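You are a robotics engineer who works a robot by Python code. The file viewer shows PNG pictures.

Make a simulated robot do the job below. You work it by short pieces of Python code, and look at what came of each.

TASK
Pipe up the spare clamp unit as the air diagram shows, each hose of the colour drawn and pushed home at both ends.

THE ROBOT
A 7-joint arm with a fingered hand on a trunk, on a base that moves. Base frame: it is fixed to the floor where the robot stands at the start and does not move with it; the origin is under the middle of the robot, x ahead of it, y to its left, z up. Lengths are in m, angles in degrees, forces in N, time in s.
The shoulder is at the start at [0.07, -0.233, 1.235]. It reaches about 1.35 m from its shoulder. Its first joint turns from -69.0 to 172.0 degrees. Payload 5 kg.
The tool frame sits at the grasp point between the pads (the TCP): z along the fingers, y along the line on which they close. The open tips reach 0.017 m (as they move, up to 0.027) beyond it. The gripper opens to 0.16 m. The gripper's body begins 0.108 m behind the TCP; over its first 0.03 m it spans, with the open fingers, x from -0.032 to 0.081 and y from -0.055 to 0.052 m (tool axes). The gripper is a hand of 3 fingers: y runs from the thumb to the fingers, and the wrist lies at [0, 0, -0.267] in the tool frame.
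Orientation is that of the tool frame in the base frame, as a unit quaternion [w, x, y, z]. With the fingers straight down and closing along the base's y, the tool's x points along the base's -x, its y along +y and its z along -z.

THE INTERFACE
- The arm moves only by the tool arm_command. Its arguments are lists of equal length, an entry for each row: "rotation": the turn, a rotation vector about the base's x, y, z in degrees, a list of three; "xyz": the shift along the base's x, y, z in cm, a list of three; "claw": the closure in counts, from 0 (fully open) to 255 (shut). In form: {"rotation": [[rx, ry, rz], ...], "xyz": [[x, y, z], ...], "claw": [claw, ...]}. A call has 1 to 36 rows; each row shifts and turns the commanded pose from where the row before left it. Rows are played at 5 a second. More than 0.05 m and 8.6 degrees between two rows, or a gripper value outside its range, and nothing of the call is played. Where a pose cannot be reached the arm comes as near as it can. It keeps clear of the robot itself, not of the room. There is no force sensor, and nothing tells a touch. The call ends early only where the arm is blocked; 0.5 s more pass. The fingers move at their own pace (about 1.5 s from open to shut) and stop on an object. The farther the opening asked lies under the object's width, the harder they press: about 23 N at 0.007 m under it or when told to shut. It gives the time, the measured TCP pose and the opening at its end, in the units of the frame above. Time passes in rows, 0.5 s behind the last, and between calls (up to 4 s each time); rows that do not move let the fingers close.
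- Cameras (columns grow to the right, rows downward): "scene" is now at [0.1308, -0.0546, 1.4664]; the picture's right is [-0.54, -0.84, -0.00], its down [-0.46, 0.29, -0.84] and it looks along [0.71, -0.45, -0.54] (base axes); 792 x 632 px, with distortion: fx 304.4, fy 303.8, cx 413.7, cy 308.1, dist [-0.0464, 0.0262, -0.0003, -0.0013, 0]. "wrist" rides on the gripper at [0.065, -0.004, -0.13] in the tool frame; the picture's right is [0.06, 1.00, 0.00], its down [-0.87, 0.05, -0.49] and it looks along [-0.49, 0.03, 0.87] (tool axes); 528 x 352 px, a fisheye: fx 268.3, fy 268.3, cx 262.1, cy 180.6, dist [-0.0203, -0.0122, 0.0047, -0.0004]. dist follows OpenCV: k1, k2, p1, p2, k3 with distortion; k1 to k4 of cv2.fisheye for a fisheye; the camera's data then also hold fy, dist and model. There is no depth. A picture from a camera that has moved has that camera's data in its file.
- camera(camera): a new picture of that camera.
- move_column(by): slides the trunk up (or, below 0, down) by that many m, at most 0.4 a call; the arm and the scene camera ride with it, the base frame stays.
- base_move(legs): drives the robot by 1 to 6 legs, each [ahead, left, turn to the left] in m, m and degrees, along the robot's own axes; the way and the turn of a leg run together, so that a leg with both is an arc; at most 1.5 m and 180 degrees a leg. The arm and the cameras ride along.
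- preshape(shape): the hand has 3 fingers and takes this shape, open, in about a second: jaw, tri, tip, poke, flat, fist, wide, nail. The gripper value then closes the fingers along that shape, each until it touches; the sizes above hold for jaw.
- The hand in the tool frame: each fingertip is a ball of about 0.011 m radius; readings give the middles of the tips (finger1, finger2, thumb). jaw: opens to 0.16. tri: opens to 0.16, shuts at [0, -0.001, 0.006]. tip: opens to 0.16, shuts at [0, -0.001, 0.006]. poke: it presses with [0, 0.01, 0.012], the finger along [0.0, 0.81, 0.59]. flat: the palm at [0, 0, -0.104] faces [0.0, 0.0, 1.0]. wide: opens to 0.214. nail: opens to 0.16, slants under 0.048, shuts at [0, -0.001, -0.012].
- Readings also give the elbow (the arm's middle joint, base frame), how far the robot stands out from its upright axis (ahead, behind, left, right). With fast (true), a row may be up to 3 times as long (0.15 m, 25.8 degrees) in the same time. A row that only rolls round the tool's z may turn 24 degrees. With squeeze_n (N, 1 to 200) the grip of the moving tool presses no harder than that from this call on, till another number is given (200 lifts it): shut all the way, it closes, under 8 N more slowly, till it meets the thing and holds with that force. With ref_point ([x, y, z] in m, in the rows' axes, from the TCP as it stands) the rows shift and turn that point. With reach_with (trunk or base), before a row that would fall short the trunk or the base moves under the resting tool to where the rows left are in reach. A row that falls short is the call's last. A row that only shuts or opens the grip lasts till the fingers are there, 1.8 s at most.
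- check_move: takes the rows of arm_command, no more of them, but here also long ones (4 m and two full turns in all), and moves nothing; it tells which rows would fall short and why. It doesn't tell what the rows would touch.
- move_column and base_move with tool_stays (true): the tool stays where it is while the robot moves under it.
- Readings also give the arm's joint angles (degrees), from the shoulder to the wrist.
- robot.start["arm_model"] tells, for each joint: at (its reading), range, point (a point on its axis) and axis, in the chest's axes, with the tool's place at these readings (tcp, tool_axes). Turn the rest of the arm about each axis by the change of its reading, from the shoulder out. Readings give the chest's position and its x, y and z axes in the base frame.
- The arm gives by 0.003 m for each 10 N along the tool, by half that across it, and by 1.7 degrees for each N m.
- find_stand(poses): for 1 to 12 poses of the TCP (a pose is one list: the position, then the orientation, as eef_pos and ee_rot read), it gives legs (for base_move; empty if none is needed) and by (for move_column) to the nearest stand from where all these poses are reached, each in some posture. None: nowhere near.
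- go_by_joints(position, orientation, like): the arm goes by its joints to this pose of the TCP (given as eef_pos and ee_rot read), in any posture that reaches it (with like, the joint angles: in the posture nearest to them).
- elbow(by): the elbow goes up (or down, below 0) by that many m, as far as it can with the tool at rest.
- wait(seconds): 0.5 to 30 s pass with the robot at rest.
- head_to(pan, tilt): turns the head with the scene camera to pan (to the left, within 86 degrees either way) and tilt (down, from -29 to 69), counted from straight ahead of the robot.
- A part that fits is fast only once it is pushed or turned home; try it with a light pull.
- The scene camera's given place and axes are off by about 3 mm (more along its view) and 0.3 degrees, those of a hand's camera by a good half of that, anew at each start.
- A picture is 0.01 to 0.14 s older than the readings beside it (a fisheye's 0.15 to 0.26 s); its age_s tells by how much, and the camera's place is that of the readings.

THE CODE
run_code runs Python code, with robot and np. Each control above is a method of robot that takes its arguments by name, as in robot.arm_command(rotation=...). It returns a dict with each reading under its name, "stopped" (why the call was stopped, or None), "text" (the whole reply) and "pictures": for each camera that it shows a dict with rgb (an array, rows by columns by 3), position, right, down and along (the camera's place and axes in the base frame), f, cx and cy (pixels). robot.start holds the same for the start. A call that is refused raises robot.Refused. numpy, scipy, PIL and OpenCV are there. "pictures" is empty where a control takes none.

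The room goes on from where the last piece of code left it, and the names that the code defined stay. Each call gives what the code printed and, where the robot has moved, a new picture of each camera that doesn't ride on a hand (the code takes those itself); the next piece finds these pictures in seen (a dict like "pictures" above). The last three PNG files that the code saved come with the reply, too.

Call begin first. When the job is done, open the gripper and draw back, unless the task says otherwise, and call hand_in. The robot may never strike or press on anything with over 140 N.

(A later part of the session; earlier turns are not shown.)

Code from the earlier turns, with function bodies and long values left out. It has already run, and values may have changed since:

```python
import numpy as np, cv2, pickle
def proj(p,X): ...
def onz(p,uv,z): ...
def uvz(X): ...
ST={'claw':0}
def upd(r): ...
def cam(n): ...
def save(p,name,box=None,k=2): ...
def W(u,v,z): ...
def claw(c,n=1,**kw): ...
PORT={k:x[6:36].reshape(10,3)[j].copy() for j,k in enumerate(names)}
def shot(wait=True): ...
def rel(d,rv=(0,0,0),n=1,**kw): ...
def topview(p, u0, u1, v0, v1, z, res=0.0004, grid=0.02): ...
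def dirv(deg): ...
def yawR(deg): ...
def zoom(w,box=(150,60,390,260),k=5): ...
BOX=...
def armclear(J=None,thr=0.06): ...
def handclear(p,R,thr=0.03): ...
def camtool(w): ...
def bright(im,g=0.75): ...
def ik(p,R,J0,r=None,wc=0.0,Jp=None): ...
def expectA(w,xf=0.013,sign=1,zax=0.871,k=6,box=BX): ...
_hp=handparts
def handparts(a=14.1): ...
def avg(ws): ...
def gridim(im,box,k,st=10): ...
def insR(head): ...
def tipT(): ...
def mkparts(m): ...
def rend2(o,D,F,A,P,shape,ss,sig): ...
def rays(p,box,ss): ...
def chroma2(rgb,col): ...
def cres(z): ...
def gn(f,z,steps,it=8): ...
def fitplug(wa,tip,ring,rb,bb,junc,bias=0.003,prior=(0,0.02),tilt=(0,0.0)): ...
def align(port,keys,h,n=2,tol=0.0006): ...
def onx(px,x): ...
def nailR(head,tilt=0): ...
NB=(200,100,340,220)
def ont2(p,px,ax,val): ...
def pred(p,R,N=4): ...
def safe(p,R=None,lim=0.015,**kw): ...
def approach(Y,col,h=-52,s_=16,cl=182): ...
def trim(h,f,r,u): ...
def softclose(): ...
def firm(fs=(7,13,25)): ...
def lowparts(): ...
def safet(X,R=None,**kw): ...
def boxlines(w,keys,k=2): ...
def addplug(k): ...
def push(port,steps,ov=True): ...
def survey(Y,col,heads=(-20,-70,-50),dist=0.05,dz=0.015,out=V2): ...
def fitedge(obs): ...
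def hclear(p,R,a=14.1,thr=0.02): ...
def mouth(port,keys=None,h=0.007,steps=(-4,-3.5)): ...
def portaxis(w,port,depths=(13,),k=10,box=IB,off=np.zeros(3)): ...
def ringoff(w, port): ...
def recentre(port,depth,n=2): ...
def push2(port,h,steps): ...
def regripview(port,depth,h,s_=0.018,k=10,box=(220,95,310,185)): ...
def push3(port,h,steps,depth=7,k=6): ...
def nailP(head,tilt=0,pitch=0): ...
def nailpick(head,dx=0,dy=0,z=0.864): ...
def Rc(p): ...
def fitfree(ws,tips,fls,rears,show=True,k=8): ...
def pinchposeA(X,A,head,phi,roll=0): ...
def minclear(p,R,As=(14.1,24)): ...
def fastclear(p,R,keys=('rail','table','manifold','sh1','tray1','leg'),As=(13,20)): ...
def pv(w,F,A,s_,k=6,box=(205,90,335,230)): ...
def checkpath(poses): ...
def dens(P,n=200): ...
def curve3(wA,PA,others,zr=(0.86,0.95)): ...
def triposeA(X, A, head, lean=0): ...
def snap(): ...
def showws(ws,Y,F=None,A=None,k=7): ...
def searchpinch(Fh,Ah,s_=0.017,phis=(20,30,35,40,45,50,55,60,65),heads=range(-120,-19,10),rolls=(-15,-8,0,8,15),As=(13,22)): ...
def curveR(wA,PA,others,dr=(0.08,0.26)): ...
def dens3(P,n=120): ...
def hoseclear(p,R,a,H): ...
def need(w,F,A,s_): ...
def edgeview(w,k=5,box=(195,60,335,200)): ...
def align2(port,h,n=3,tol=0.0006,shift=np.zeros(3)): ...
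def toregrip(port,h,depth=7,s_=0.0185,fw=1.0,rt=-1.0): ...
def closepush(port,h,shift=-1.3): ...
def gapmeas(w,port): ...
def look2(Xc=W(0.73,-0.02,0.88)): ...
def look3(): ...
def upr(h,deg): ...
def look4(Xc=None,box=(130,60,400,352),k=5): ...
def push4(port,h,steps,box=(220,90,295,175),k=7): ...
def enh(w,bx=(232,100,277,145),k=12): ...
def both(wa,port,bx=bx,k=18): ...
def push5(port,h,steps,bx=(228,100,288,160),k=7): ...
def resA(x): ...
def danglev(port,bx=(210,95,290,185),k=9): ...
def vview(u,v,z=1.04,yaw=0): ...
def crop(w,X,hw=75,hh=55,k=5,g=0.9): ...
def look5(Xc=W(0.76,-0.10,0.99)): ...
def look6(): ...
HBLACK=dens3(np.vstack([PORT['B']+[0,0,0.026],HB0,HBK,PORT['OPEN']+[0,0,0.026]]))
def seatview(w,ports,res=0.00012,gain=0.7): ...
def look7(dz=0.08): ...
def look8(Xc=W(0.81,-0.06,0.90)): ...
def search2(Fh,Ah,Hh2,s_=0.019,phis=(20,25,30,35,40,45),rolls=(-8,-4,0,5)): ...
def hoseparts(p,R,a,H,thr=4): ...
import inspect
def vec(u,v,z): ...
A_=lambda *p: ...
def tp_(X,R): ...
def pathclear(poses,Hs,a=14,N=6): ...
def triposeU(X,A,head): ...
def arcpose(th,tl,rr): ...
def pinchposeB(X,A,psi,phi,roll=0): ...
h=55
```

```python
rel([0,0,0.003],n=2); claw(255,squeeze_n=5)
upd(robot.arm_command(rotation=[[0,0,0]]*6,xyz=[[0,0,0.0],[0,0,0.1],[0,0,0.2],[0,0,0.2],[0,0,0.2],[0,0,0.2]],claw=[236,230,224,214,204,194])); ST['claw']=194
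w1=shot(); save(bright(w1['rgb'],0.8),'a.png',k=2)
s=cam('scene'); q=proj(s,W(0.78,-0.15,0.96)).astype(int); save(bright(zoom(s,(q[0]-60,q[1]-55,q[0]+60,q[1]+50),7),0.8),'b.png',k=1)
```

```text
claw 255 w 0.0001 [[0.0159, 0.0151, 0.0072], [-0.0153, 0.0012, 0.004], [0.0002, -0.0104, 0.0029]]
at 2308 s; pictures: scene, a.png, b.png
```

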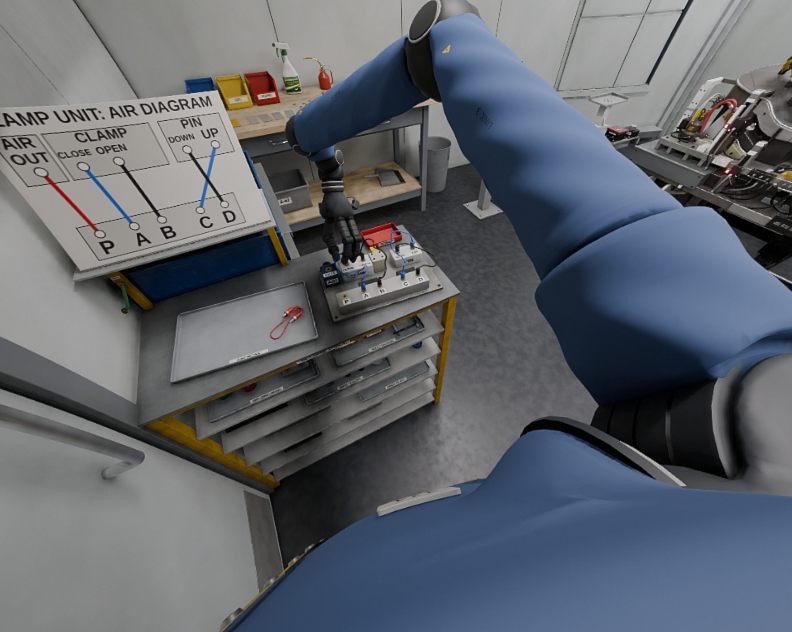

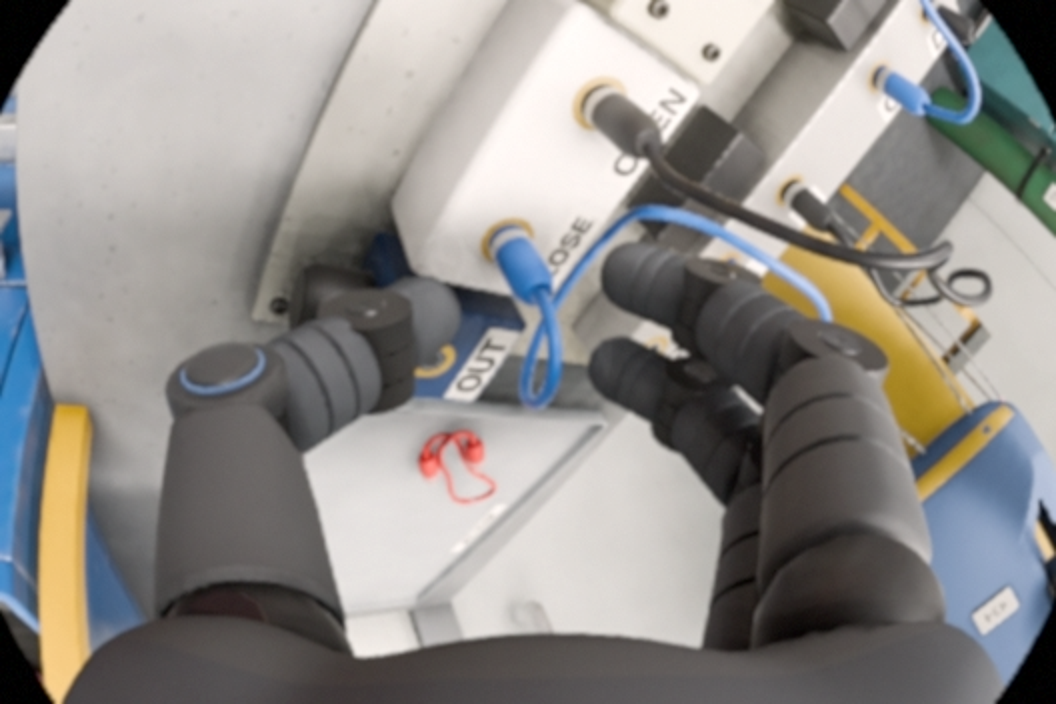

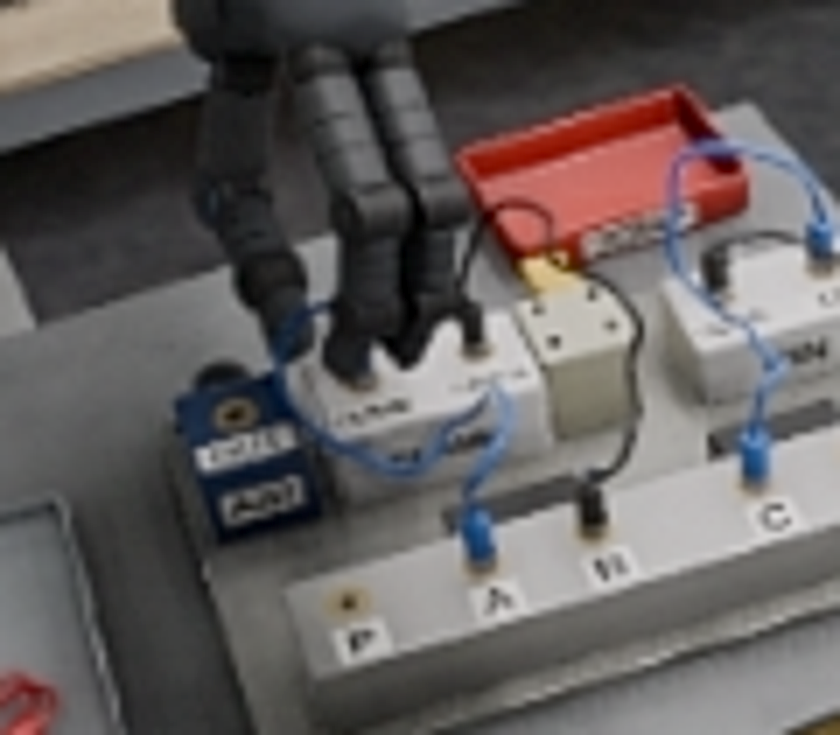

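```python
addplug('CLOSE')
rel([0,0,0.04],n=6); w1=shot(); 
safe(ST['p']+[0,0,0.05],step=0.012)
claw(130); vs=[]
for X,yw in ((W(0.83,-0.17,1.06),90),(W(0.83,-0.14,1.06),40),(W(0.83,-0.16,1.06),-10)):
    print(checkpath([(X,yawR(yw))]),pathclear([(X,yawR(yw))],[HBLACK],a=45))
    safe(X,yawR(yw),step=0.02); vs.append(shot())
ims=[]
for w_ in vs:
    q=proj(w_,W(0.805,-0.155,0.94)).astype(int); y0=max(0,q[1]-70); b_=(q[0]-72,y0,q[0]+72,y0+150); ims.append(gridim(bright(zoom(w_,b_,4),0.95),b_,4))
save(np.hstack(ims),'a.png',k=1)
s=cam('scene'); q=proj(s,W(0.80,-0.15,0.94)).astype(int); bx=(q[0]-45,q[1]-40,q[0]+45,q[1]+35); save(gridim(bright(zoom(s,bx,10),0.8),bx,10),'b.png',k=1)
```

```text
at [ 0.6702 -0.4969  1.0386] err mm [ 1.6 -0.9 -0.1] deg 0.2 w 0.0381 J [111.3, 9.9, -140.5, 64.1, -74.0, 66.2, -72.6]
claw 130 w 0.0776 [[0.0153, 0.0489, 0.005], [-0.015, 0.0491, 0.0064], [0.0003, -0.0506, 0.0049]]
every row is in reach [(np.float64(59.5), 'f1tip')]
at [ 0.7092 -0.4634  1.0594] err mm [-0.7 -1.  -0.6] deg 0.3 w 0.0775 J [115.7, 24.7, -119.5, 97.9, -69.0, 20.1, -17.9]
every row is in reach [(np.float64(73.4), 'tnail')]
at [ 0.7198 -0.4342  1.0597] err mm [-1.1  0.3 -0.3] deg 0.2 w 0.0775 J [114.9, 26.7, -117.0, 102.3, -70.7, 18.2, 34.7]
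every row is in reach [(np.float64(68.4), 'tnail')]
at [ 0.7144 -0.4527  1.0607] err mm [0.8 0.4 0.7] deg 0.4 w 0.0775 J [113.9, 26.1, -116.0, 99.3, -71.8, 18.3, 82.9]
at 2321 s; pictures: scene, a.png, b.png
```

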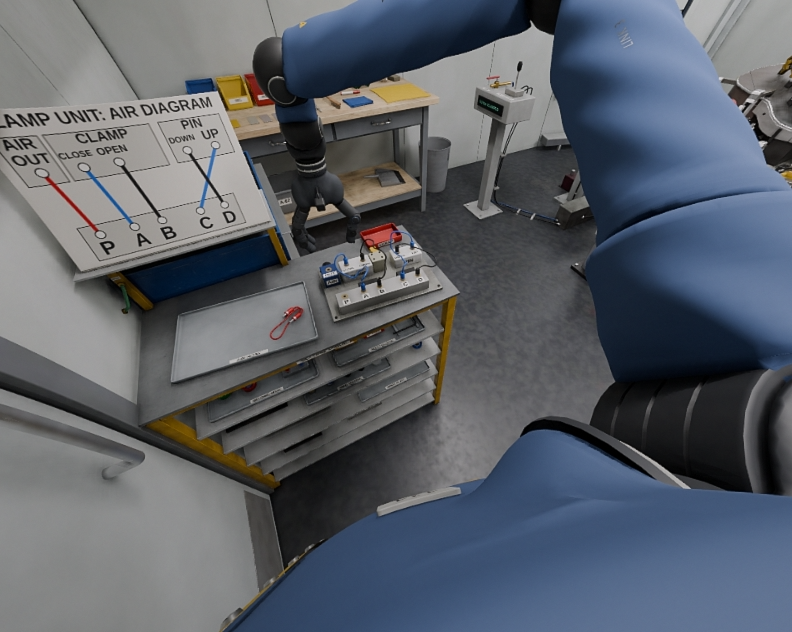

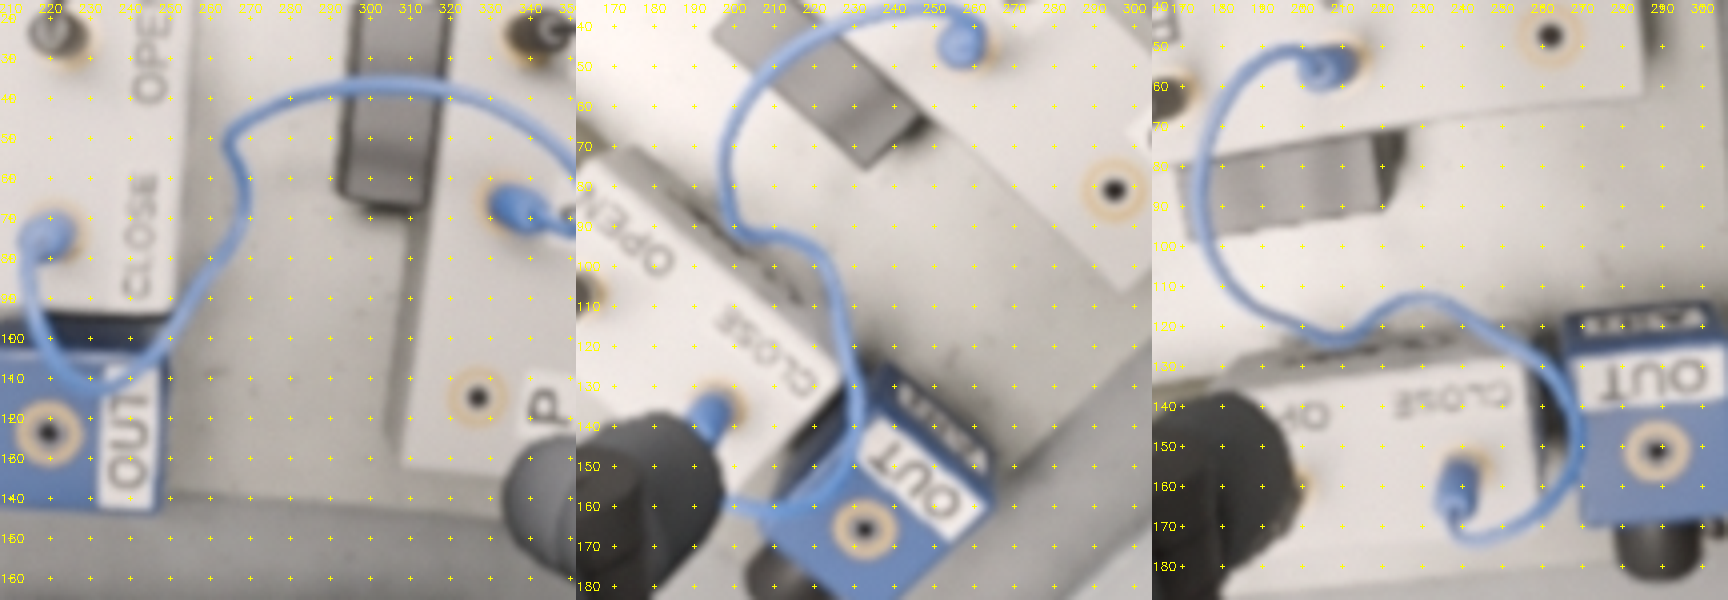

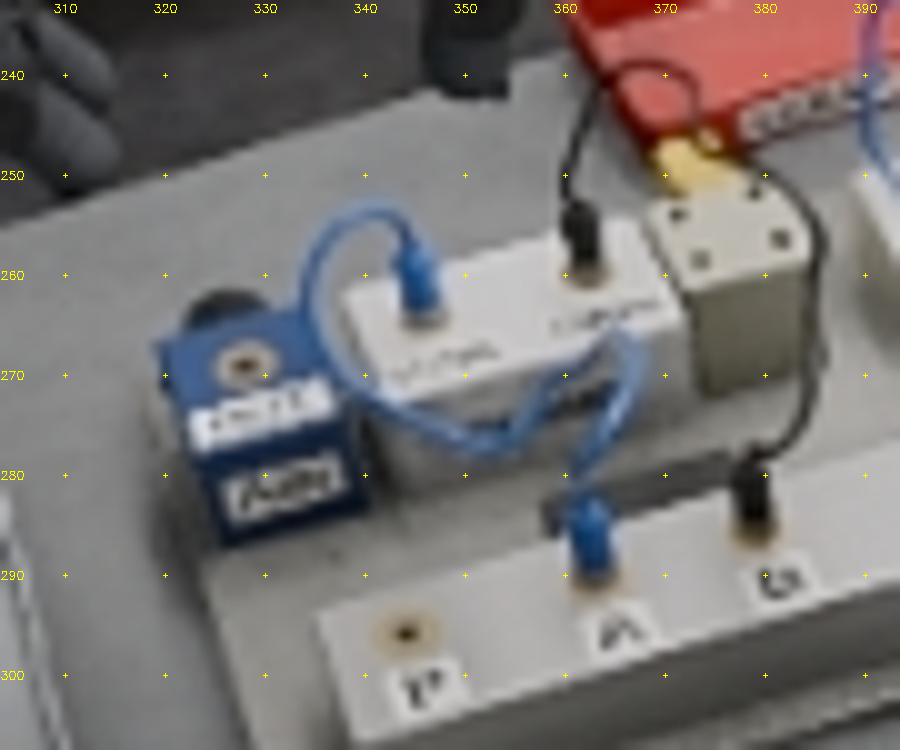

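```python
Q2=A_((238,166),(239,171),(244,173.5),(253,171.5),(262,165),(267,157),(269,146),(264,135),(254,126),(243,118),(230,112.5),(221,116),(215,122),(209,123.5),(198,120),(186,113),(178,102),(175,88),(177,72),(183,58),(193,51),(201,51))
Q0=A_((216,77),(214,84),(216,95),(222,106),(231,113),(240,109),(247,102),(254,91),(262,80),(268,70),(268,60),(265,52),(268,46),(280,40),(295,37),(312,37),(328,41),(342,49),(352,58),(358,68),(352,73),(343,71))
Q1=A_((192,148),(194,155),(199,159),(208,161),(218,158),(227,151),(231,140),(229,124),(226,110),(222,98),(215,93),(205,92),(200,88),(197.5,76),(200,63),(208,52),(220,42),(235,37),(250,36),(257,40))
HB=curveR(vs[2],Q2,[(vs[0],Q0),(vs[1],Q1)],dr=(0.17,0.33)); HBLUE1=dens3(HB)
for port in ('OUT','P'):
  for h in (-90,-60,-30,0,20,40,55,70):
    R_=insR(h); p_=PORT[port]-R_@tipT()+[0,0,-0.015]; J,er=ik(p_,R_,np.array(ST['r']['joint angles']))
    print(port,h,{k_:v[0] for k_,v in handclear(p_,R_,0.01).items()},hoseclear(p_,R_,14,HBLUE1),hoseclear(p_,R_,14,HBLACK),J.round(0),armclear(J,0.06))
```

```text
[238. 166.] [ 0.7988 -0.215   0.9435] 4.9
[239. 171.] [ 0.8095 -0.1864  1.0121] 0.5
[244.  173.5] [ 0.8068 -0.2129  0.966 ] 2.4
[253.  171.5] [ 0.8158 -0.2115  0.9665] 2.5
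[262. 165.] [ 0.8247 -0.2104  0.9569] 2.8
[267. 157.] [ 0.8301 -0.2098  0.9403] 1.6
[269. 146.] [ 0.8334 -0.1989  0.9372] 0.3
[264. 135.] [ 0.8293 -0.1898  0.9274] 1.4
[254. 126.] [ 0.8192 -0.1826  0.9144] 0.8
[243. 118.] [ 0.8076 -0.1747  0.9047] 0.5
[230.  112.5] [ 0.7935 -0.1672  0.9014] 0.4
[221. 116.] [ 0.7837 -0.1683  0.907 ] 1.0
[215. 122.] [ 0.7777 -0.1717  0.9165] 2.7
[209.  123.5] [ 0.7717 -0.1713  0.9204] 1.9
[198. 120.] [ 0.7628 -0.1633  0.9291] 1.2
[186. 113.] [ 0.7572 -0.1496  0.9468] 1.1
[178. 102.] [ 0.7548 -0.1355  0.9566] 0.8
[175.  88.] [ 0.756  -0.1212  0.9605] 0.8
[177.  72.] [ 0.7624 -0.1067  0.9656] 0.9
[183.  58.] [ 0.773  -0.0953  0.9755] 0.6
[193.  51.] [ 0.7787 -0.091   0.961 ] 3.0
[201.  51.] [ 0.7811 -0.0923  0.9399] 3.1
OUT -90 {'air': 0.0, 'clamp': 0.005, 'plCLOSE': 0.004} (np.float64(0.4), 'tdj') (np.float64(40.0), 'tmj') [ 101.   34. -117.  108.  -49.  -22.  100.] {}
OUT -60 {'air': 0.0, 'clamp': 0.006, 'plCLOSE': 0.002} (np.float64(-0.8), 'tdj') (np.float64(21.1), 'tmj') [ 100.   39. -117.  104.  -39.   -5.   64.] {}
OUT -30 {'air': 0.0, 'plCLOSE': 0.009} (np.float64(10.0), 'tdj') (np.float64(17.2), 'cam') [ 101.   37. -119.   95.  -37.   17.   34.] {}
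OUT 0 {'air': 0.0} (np.float64(4.8), 'f1prox') (np.float64(11.5), 'cam') [ 104.   29. -126.   83.  -39.   38.    6.] {}
OUT 20 {'air': 0.0} (np.float64(2.9), 'f1prox') (np.float64(35.9), 'cam') [ 104.   22. -131.   75.  -45.   50.  -16.] {}
OUT 40 {'air': 0.0} (np.float64(-0.7), 'f1mj') (np.float64(68.3), 'f1prox') [ 108.   11. -147.   70.  -35.   64.  -28.] {}
OUT 55 {'air': 0.0} (np.float64(-0.9), 'f1mj') (np.float64(62.5), 'f1mj') [ 104.    6. -142.   60.  -63.   65.  -63.] {'card': 0.034, 'card2': 0.043}
OUT 70 {'air': 0.0} (np.float64(2.5), 'f1dj') (np.float64(60.0), 'f1mj') [ 103.   -1. -147.   55.  -73.   67.  -86.] {'card': -0.016, 'card2': -0.002}
P -90 {'manifold': 0.0, 'plA': 0.003} (np.float64(8.9), 'tdj') (np.float64(30.9), 'tmj') [ 101.   39. -118.  124.  -53.  -31.  109.] {}
P -60 {'manifold': 0.0, 'plA': 0.002} (np.float64(-0.2), 'tmj') (np.float64(18.1), 'tprox') [ 100.   46. -117.  120.  -40.  -15.   68.] {}
P -30 {'manifold': 0.0, 'plA': 0.009} (np.float64(1.1), 'tprox') (np.float64(19.7), 'palm') [ 101.   46. -119.  112.  -38.    7.   37.] {}
P 0 {'manifold': 0.0} (np.float64(17.7), 'palm') (np.float64(11.6), 'cam') [ 104.   39. -123.  102.  -41.   27.    9.] {}
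P 20 {'manifold': 0.0} (np.float64(5.1), 'tb') (np.float64(2.5), 'cam') [ 105.   32. -127.   95.  -46.   38.  -11.] {}
P 40 {'manifold': 0.0} (np.float64(4.0), 'tb') (np.float64(8.2), 'cam') [ 107.   24. -131.   90.  -51.   46.  -32.] {}
P 55 {'manifold': 0.0} (np.float64(3.3), 'palm') (np.float64(15.4), 'cam') [ 108.   18. -135.   86.  -55.   50.  -48.] {}
P 70 {'manifold': 0.0} (np.float64(12.5), 'cam') (np.float64(33.1), 'cam') [ 109.   12. -138.   84.  -60.   52.  -64.] {}
at 2321 s; pictures: none, as the robot has not moved
```

```python
HB=np.delete(HB,1,0); HBLUE1=dens3(HB)
safe(W(0.86,-0.08,1.06),yawR(-10),step=0.02)
r=upd(robot.move_column(by=-0.10,tool_stays=True)); print(r['stopped'],r['joint angles'],r['trunk travel left (down, up)'],r['elbow'],uvz(ST['p']),armclear(thr=0.08))
print(NB); print({k_:v[1:] for k_,v in BOX.items()})
poses=[(W(0.95,-0.01,1.02),yawR(-40)),(W(1.03,-0.10,0.98),yawR(-60))]
print(checkpath(poses)); J=np.array(ST['r']['joint angles'])
for p_,R_ in poses: J,er=ik(p_,R_,J); print(J.round(0),armclear(J,0.08))
```

```text
at [ 0.7707 -0.3902  1.061 ] err mm [-0.1 -0.6  1. ] deg 0.3 w 0.0775 J [114.1, 26.8, -113.0, 110.0, -71.9, 15.7, 92.9]
None [121.2, 26.9, -110.8, 108.8, -75.6, 23.9, 91.3] [-0.63, 0.31] [0.4813, -0.0782, 1.4984] [ 0.8601 -0.08    1.0611] {}
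(200, 100, 340, 220)
{'shelf': ([np.float64(0.9251053291284722), np.float64(-0.5469958645547539), 1.045], [1.4, np.float64(-0.34699586455475384), 1.075]), 'card': ([np.float64(0.9251053291284722), np.float64(-0.5469958645547539), 1.07], [1.4, np.float64(-0.37699586455475387), 1.2]), 'card2': ([np.float64(0.9251053291284722), np.float64(-0.5469958645547539), 1.2], [1.4, np.float64(-0.4369958645547538), 1.34]), 'post': ([np.float64(0.9251053291284722), np.float64(-0.47699586455475385), 0.86], [np.float64(0.9651053291284722), np.float64(-0.42699586455475386), 1.06]), 'wall': ([1.365, -2, 0], [2, 2, 3]), 'handle': ([1.3, 0.05, 0.95], [1.4, 0.22, 1.25]), 'table': ([0.497, -0.47, 0.85], [1.4, -0.057, 0.862]), 'manifold': ([0.588, -0.117, 0.86], [0.862, -0.063, 0.908]), 'rail': ([0.51, -0.098, 0.815], [1.4, -0.065, 0.85]), 'sh1': ([0.533, -0.45, 0.665], [1.4, -0.069, 0.683]), 'leg': ([0.505, -0.098, 0], [0.54, -0.063, 0.85]), 'wshelf': ([1.11, -1.2, 1.515], [1.4, -0.11, 1.85]), 'bracket': ([1.13, -0.27, 1.44], [1.4, -0.23, 1.53]), 'plC': ([np.float64(0.6554177805951732), np.float64(-0.10186835746159575), np.float64(0.9081947500757529)], [np.float64(0.6674177805951732), np.float64(-0.08986835746159574), np.float64(0.9351947500757529)]), 'plUP': ([np.float64(0.5737746589109755), np.float64(-0.2193495948072729), np.float64(0.9102716792332852)], [np.float64(0.5857746589109755), np.float64(-0.20734959480727289), np.float64(0.9372716792332852)]), 'plD': ([np.float64(0.6072423734896047), np.float64(-0.10130835224583778), np.float64(0.9082440228209216)], [np.float64(0.6192423734896048), np.float64(-0.08930835224583777), np.float64(0.9352440228209217)]), 'tray1': ([0.565, -0.35, 0.68], [0.9, -0.1, 0.7]), 'pin': ([0.558, -0.237, 0.86], [0.651, -0.183, 0.91]), 'clamp': ([0.665, -0.243, 0.86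], [0.826, -0.183, 0.917]), 'air': ([0.835, -0.24, 0.86], [0.878, -0.186, 0.917]), 'plDOWN': ([np.float64(0.6260653263790841), np.float64(-0.22002651348893015), np.float64(0.9101897526450976)], [np.float64(0.6380653263790841), np.float64(-0.20802651348893014), np.float64(0.9371897526450976)]), 'plB': ([np.float64(0.7276915171615712), np.float64(-0.10269745340343295), np.float64(0.9080435919112931)], [np.float64(0.7396915171615712), np.float64(-0.09069745340343294), np.float64(0.9350435919112932)]), 'plOPEN': ([np.float64(0.7403870939085219), np.float64(-0.2215354959149321), np.float64(0.916051205558847)], [np.float64(0.7523870939085219), np.float64(-0.2095354959149321), np.float64(0.943051205558847)]), 'plA': ([np.float64(0.7759959802833679), np.float64(-0.10330006701752986), np.float64(0.9079798657311928)], [np.float64(0.7879959802833679), np.float64(-0.09130006701752985), np.float64(0.9349798657311928)]), 'plCLOSE': ([np.float64(0.7924691005160346), np.float64(-0.22206545420781318), np.float64(0.9162806992642303)], [np.float64(0.8044691005160346), np.float64(-0.21006545420781317), np.float64(0.9432806992642303)])}
every row is in reach
[ 116.   21. -106.  114.  -74.   20.  134.] {}
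[ 111.   11. -107.   96.  -75.   19.  146.] {}
at 2324 s; pictures: scene
```

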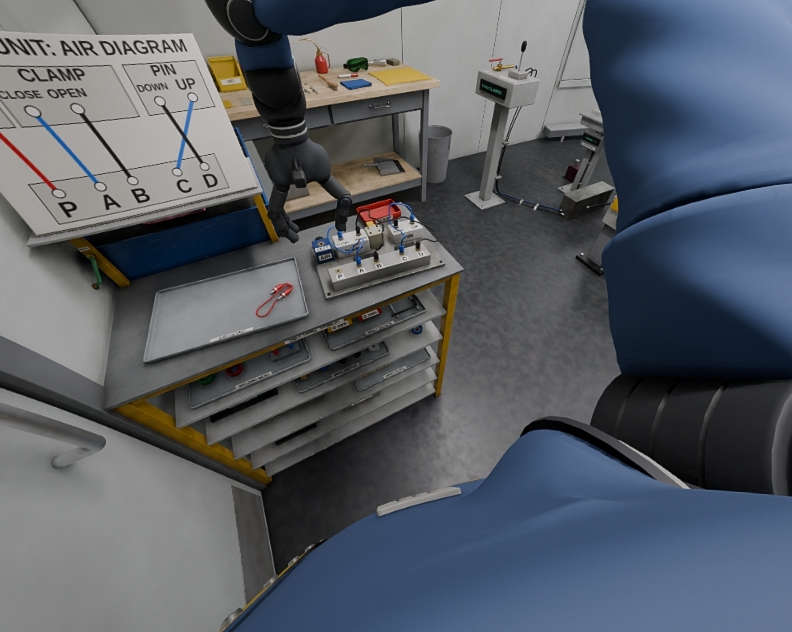

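```python
safe(W(0.95,-0.04,1.02),yawR(-40),step=0.02)
safe(W(0.985,-0.125,0.965),yawR(-60),step=0.02); wr1=shot()
safe(W(1.0,-0.135,0.94),yawR(-35),step=0.015); wr2=shot()
save(np.hstack([bright(topview(w_,0.93,1.08,-0.18,-0.04,0.869,res=0.00018,grid=0.01),0.9) for w_ in (wr1,wr2)]),'a.png',k=1)
```

```text
at [ 0.8695 -0.3868  1.0192] err mm [ 0.3 -1.4 -0.8] deg 0.8 w 0.0775 J [120.2, 18.5, -111.5, 110.6, -69.8, 22.8, 131.4]
at [ 0.8704 -0.4791  0.967 ] err mm [-0.2 -1.8  2. ] deg 0.4 w 0.0775 J [113.8, 13.2, -113.6, 97.1, -69.6, 20.4, 144.4]
at [ 0.8804 -0.489   0.939 ] err mm [-0.5  3.1 -1. ] deg 0.3 w 0.0775 J [113.9, 10.7, -117.1, 95.6, -65.7, 20.7, 120.2]
at 2331 s; pictures: scene, a.png
```

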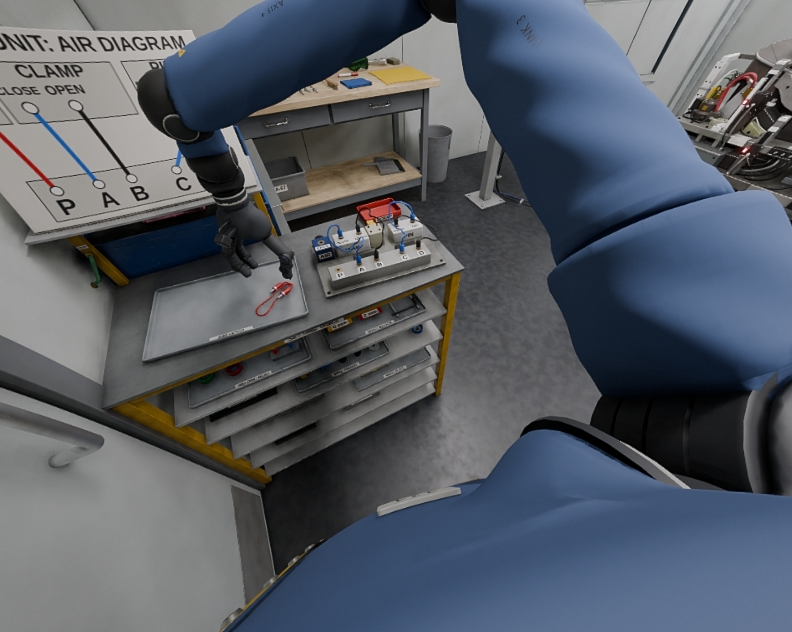

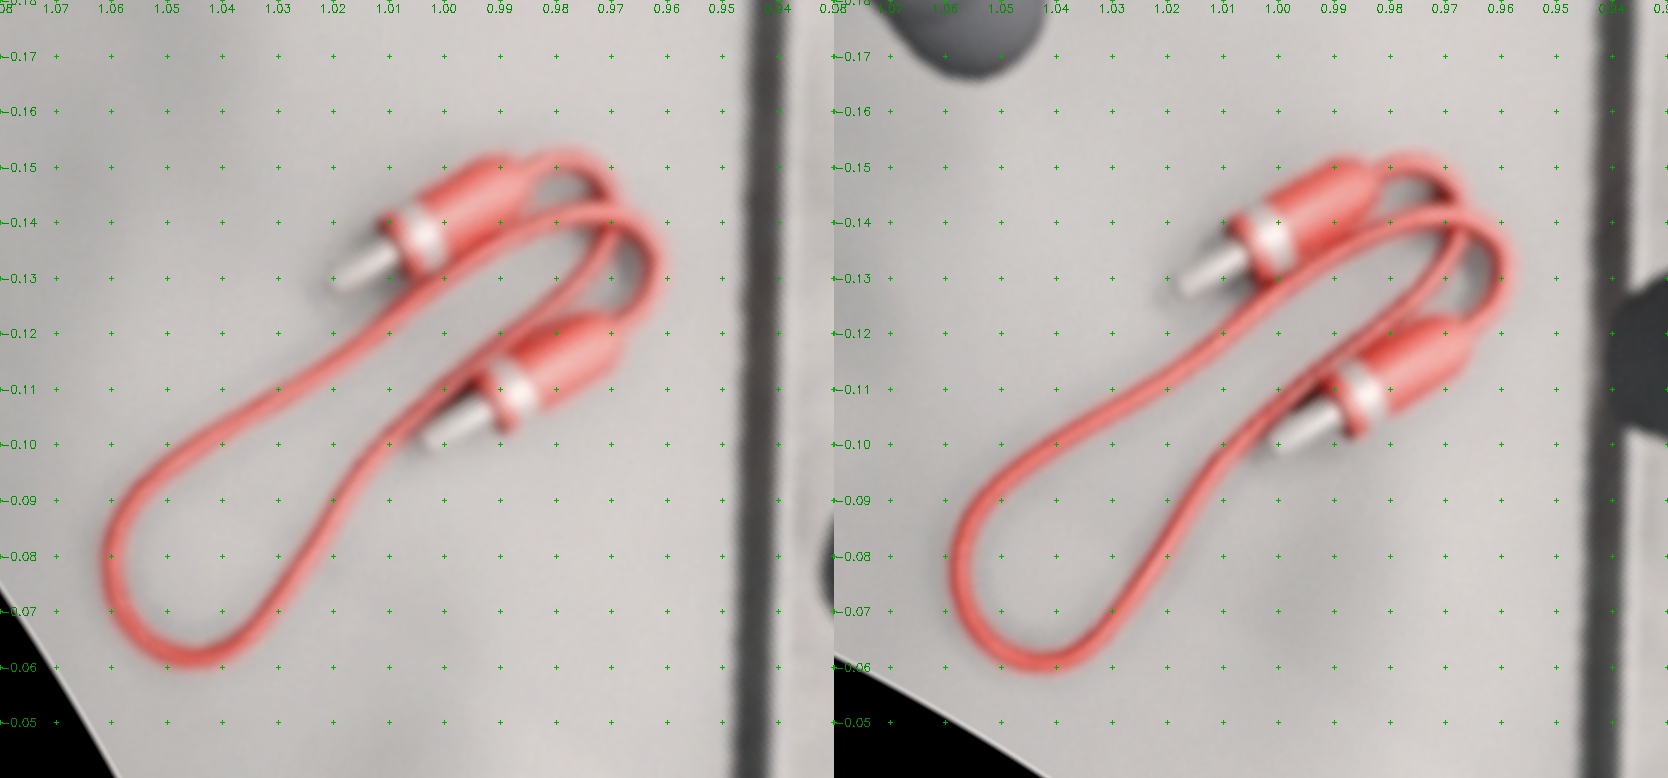

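```python
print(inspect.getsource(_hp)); P_=handparts(49)
for k_ in ('f1tip','f1nail','f2nail','tnail','f1dj'): print(k_,(P_[k_].min(0)*1e3).round(1),(P_[k_].max(0)*1e3).round(1))
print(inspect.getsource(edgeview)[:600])
```

```text
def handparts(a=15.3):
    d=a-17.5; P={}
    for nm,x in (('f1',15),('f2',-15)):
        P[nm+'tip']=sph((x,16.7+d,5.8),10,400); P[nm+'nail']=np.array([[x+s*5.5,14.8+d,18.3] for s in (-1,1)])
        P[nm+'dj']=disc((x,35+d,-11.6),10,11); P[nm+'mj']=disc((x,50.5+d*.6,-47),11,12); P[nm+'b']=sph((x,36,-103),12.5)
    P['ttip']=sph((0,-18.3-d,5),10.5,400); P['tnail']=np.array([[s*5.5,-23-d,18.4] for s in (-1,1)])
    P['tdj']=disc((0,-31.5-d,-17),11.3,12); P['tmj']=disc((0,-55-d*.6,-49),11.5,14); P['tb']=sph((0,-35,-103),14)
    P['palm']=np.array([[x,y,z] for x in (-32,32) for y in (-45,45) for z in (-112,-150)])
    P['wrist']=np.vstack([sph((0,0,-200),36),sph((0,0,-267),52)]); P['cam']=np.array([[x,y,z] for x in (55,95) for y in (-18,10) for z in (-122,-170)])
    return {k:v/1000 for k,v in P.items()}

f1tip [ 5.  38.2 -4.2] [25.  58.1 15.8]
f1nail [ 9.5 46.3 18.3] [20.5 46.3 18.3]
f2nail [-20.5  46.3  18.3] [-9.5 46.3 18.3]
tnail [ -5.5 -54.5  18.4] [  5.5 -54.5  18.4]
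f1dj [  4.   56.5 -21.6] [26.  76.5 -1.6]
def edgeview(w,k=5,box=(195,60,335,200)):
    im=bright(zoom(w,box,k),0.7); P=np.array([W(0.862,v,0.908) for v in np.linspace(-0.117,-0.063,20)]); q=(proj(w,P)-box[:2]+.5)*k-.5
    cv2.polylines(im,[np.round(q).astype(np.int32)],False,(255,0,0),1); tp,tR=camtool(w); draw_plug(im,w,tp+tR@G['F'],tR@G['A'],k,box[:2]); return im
at 2331 s; pictures: none, as the robot has not moved
```

```python
Rn=yawR(-57); tb=np.array(ST['r']['fingertips'][2]); print(tb)
Xb=W(0.9845,-0.1285,0.8645+0.0195)
pn=Xb-Rn@tb; print(uvz(pn),checkpath([(pn+[0,0,0.02],Rn),(pn,Rn),(pn+dirv(108)*0.036,Rn)]))
safe(pn+[0,0,0.022],Rn,step=0.012); w=shot(); tp,tR=camtool(w); Bc=tp+tR@w['tips'][2]; print('ball',uvz(Bc))
im=bright(topview(w,0.93,1.08,-0.18,-0.04,0.869,res=0.00018,grid=0.01),0.9).copy()
q=(int((1.08-uvz(Bc)[0])/0.00018),int((uvz(Bc)[1]+0.18)/0.00018)); cv2.circle(im,q,int(0.0105/0.00018),(0,0,255),1)
save(im,'a.png',k=1); save(bright(w['rgb'],0.9),'b.png',k=2)
```

```text
[ 0.0003 -0.0506  0.0049]
[ 1.0118 -0.1711  0.8889] every row is in reach
at [ 0.8795 -0.5318  0.9116] err mm [ 0.8 -1.8  0.7] deg 0.4 w 0.0775 J [109.4, 8.6, -116.1, 87.8, -67.6, 19.7, 136.6]
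ball [ 0.9862 -0.1298  0.9044]
at 2333 s; pictures: scene, a.png, b.png
```

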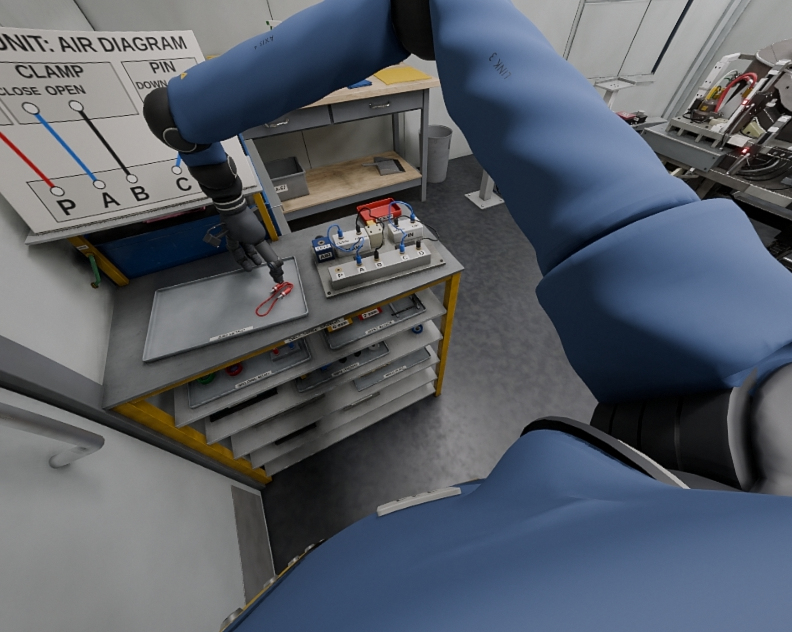

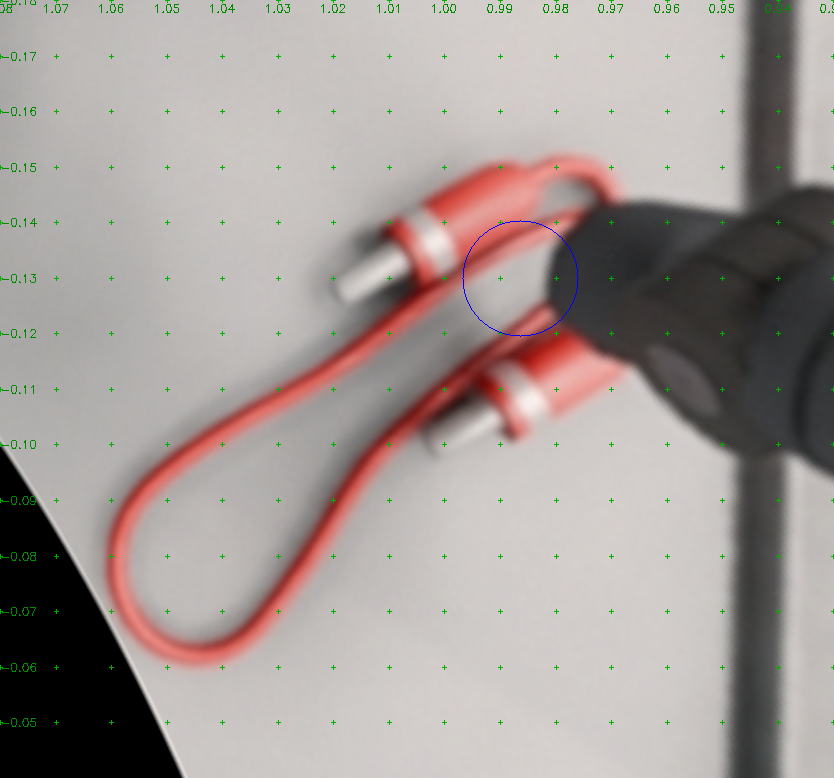

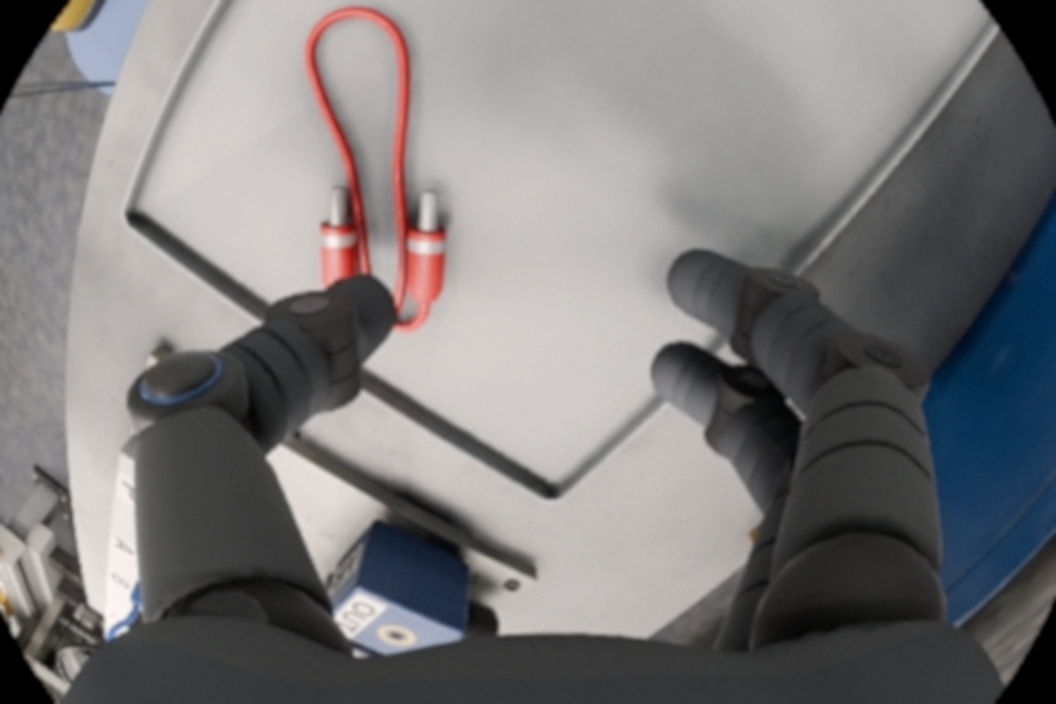

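```python
print(uvz(onz(w,np.array([277.,247]),0.87)),uvz(onz(w,np.array([400.,133]),0.87)),[uvz(tp+tR@t_) for t_ in w['tips']])
rimv=uvz(onz(w,np.array([400.,133]),0.87))[1]
assert rimv<-0.245
rel(Xb+dirv(123)*0.0005-Bc,n=5); w1=shot(); tp,tR=camtool(w1); Bc=tp+tR@w1['tips'][2]; print('ball',uvz(Bc))
rel(dirv(112)*0.018,n=6); w2=shot()
rel(dirv(105)*0.016,n=5); w3=shot(); tp,tR=camtool(w3); print('ball',uvz(tp+tR@w3['tips'][2]))
save(np.hstack([bright(zoom(w_,(110,0,300,220),3),0.9) for w_ in (w1,w2,w3)]),'a.png',k=1)
```

```text
[ 0.9402 -0.2434  0.87  ] [ 1.0826 -0.2502  0.87  ] [array([ 1.0536, -0.2046,  0.9044]), array([ 1.0284, -0.2214,  0.903 ]), array([ 0.9862, -0.1298,  0.9044])]
ball [ 0.9827 -0.1273  0.8853]
ball [ 0.9731 -0.0945  0.8858]
at 2339 s; pictures: scene, a.png
```

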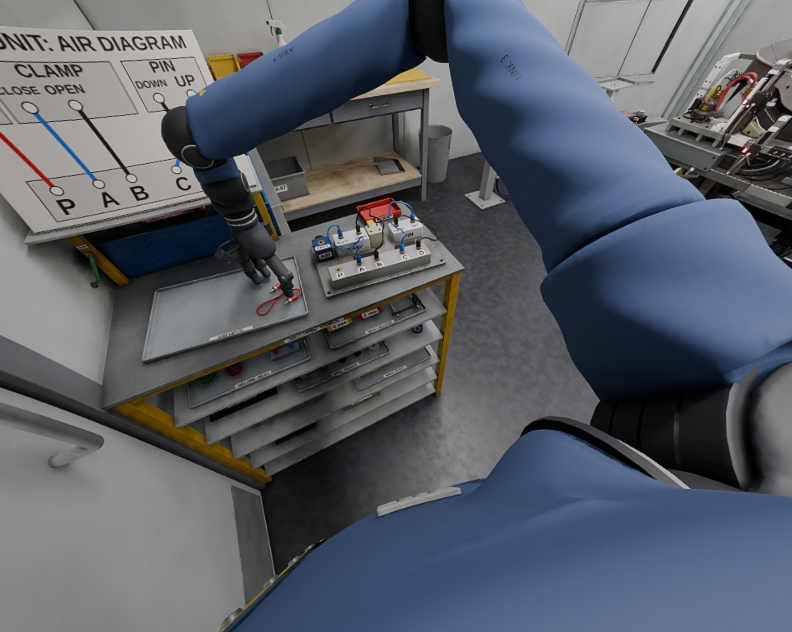

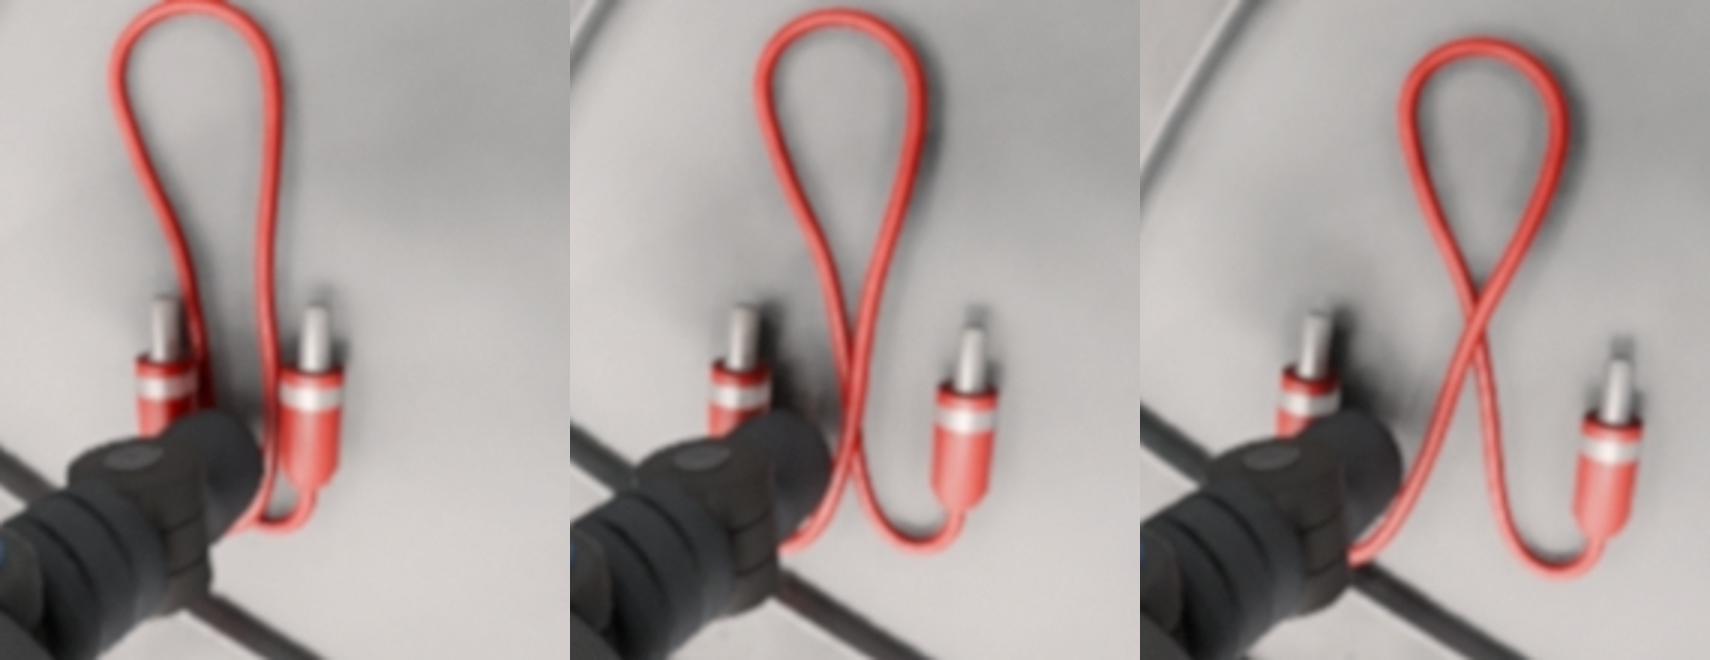

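```python
rel(-dirv(110)*0.003+[0,0,0.004],n=2); rel([0,0,0.05],n=5)
safe(W(0.995,-0.14,0.94),Rn,step=0.015); w=shot()
save(bright(topview(w,0.93,1.08,-0.18,-0.04,0.8705,res=0.00018,grid=0.01),0.9),'a.png',k=1)
r=upd(robot.preshape(shape='nail')); claw(228)
```

```text
at [ 0.8768 -0.4953  0.9409] err mm [ 2.3 -0.4  0.9] deg 0.2 w 0.078 J [112.0, 11.6, -114.6, 94.3, -68.4, 19.7, 140.2]
claw 228 w 0.0184 [[0.0157, 0.0179, -0.0123], [-0.0149, 0.0175, -0.0126], [-0.0002, -0.0212, -0.0141]]
at 2346 s; pictures: scene, a.png
```

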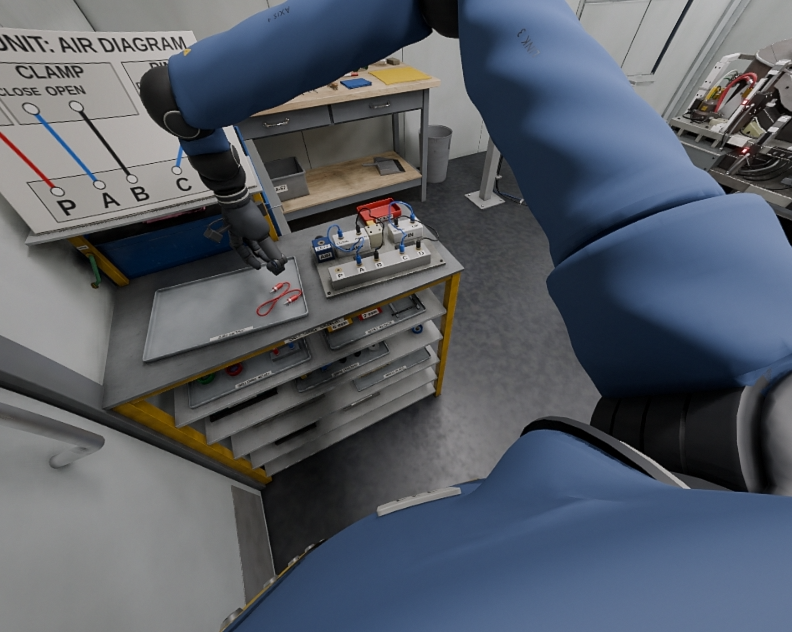

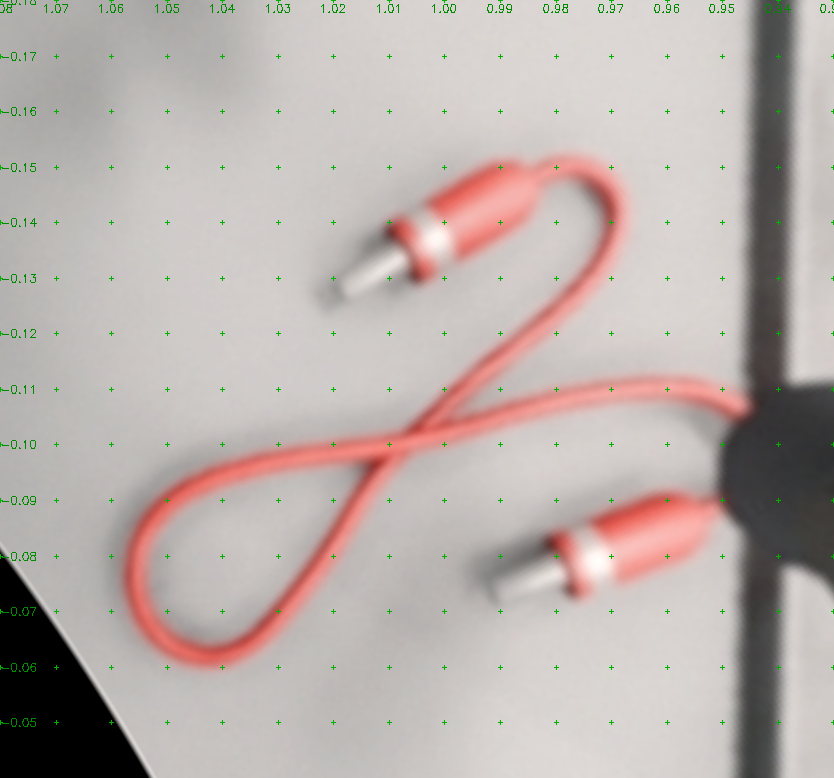

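```python
hdn=30.5; Rn=nailR(hdn,0); Fr=W(1.0065,-0.1343,0.871); pn=Fr-dirv(hdn)*0.010+Rn[:,1]*0.0008; pn[2]=0.893
safe(pn,Rn,step=0.01); w=shot(); save(gridim(expectA(w,xf=0.010,box=NB),NB,6),'a.png',k=1)
```

```text
pred {'h_table': 0.013} [ 108.   11. -116.   93.  -67.   17.  142.]
at [ 0.8768 -0.4954  0.8927] err mm [-0.7  0.8 -0.3] deg 0.5 w 0.0184 J [108.8, 11.0, -115.9, 93.9, -66.8, 16.4, 143.0]
tcp over [ 0.9969 -0.14    0.8911]
at 2348 s; pictures: scene, a.png
```

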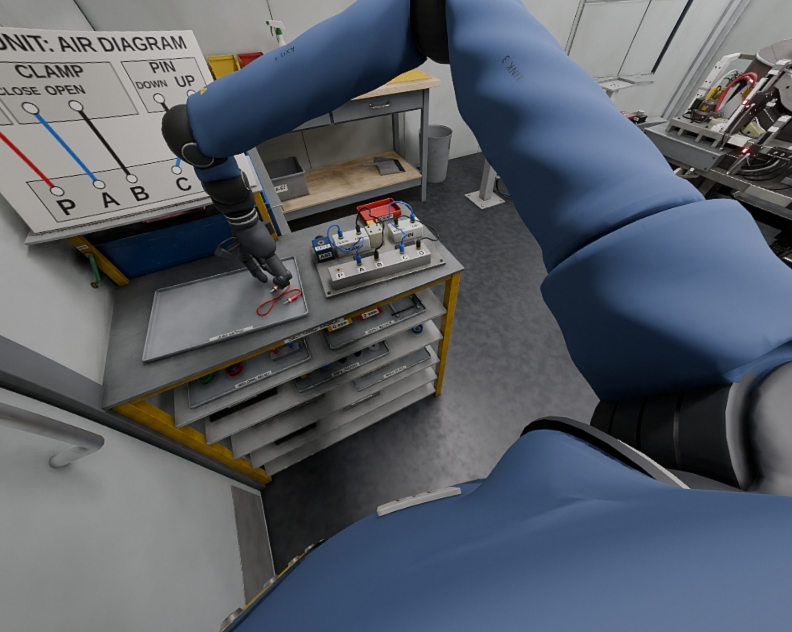

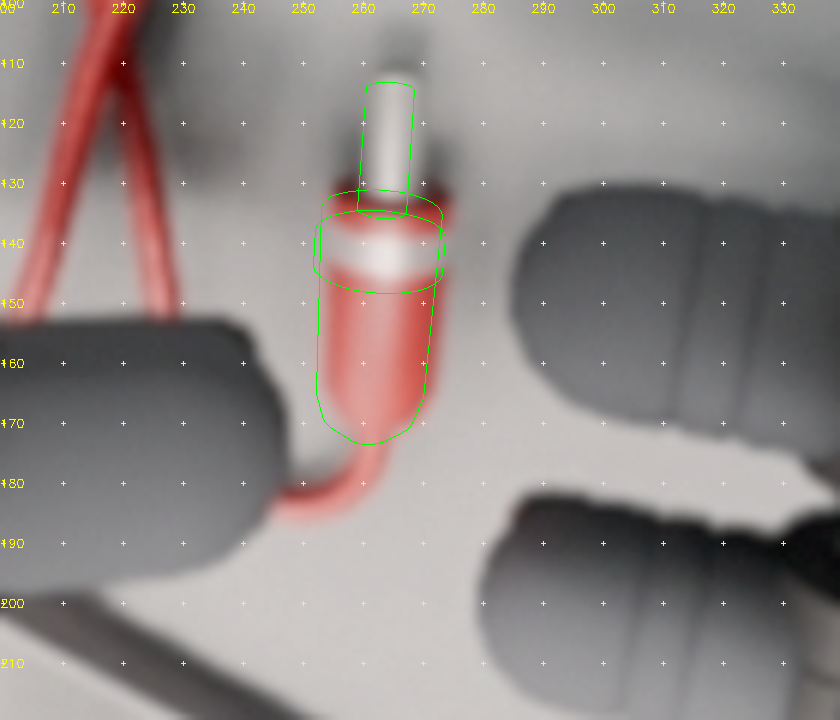

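```python
rel(Rn[:,0]*0.0015+Rn[:,1]*0.0006+[0,0,-0.018],n=4); w0=shot(); z0=camtool(w0)[0][2]; print(ST['p'][2],z0)
rel([0,0,0.8655-ST['p'][2]],n=4); w1=shot(); print(ST['p'][2],w1['tips'])
im1=expectA(w1,xf=0.010,box=NB)
claw(255,n=4,squeeze_n=5); w2=shot(); im2=expectA(w2,xf=0.010,box=NB)
save(np.hstack([im1,im2]),'a.png',k=1)
```

```text
0.8741 0.8740311535413383
0.8664 [[ 0.0151  0.019  -0.0115]
 [-0.0146  0.0187 -0.0127]
 [-0.0003 -0.0196 -0.0143]]
tcp over [ 0.9993 -0.1396  0.867 ]
claw 255 w 0.0047 [[0.0149, 0.0127, -0.0125], [-0.0155, 0.0132, -0.011], [0.0007, -0.0145, -0.0136]]
tcp over [ 0.9993 -0.1396  0.8672]
at 2355 s; pictures: scene, a.png
```

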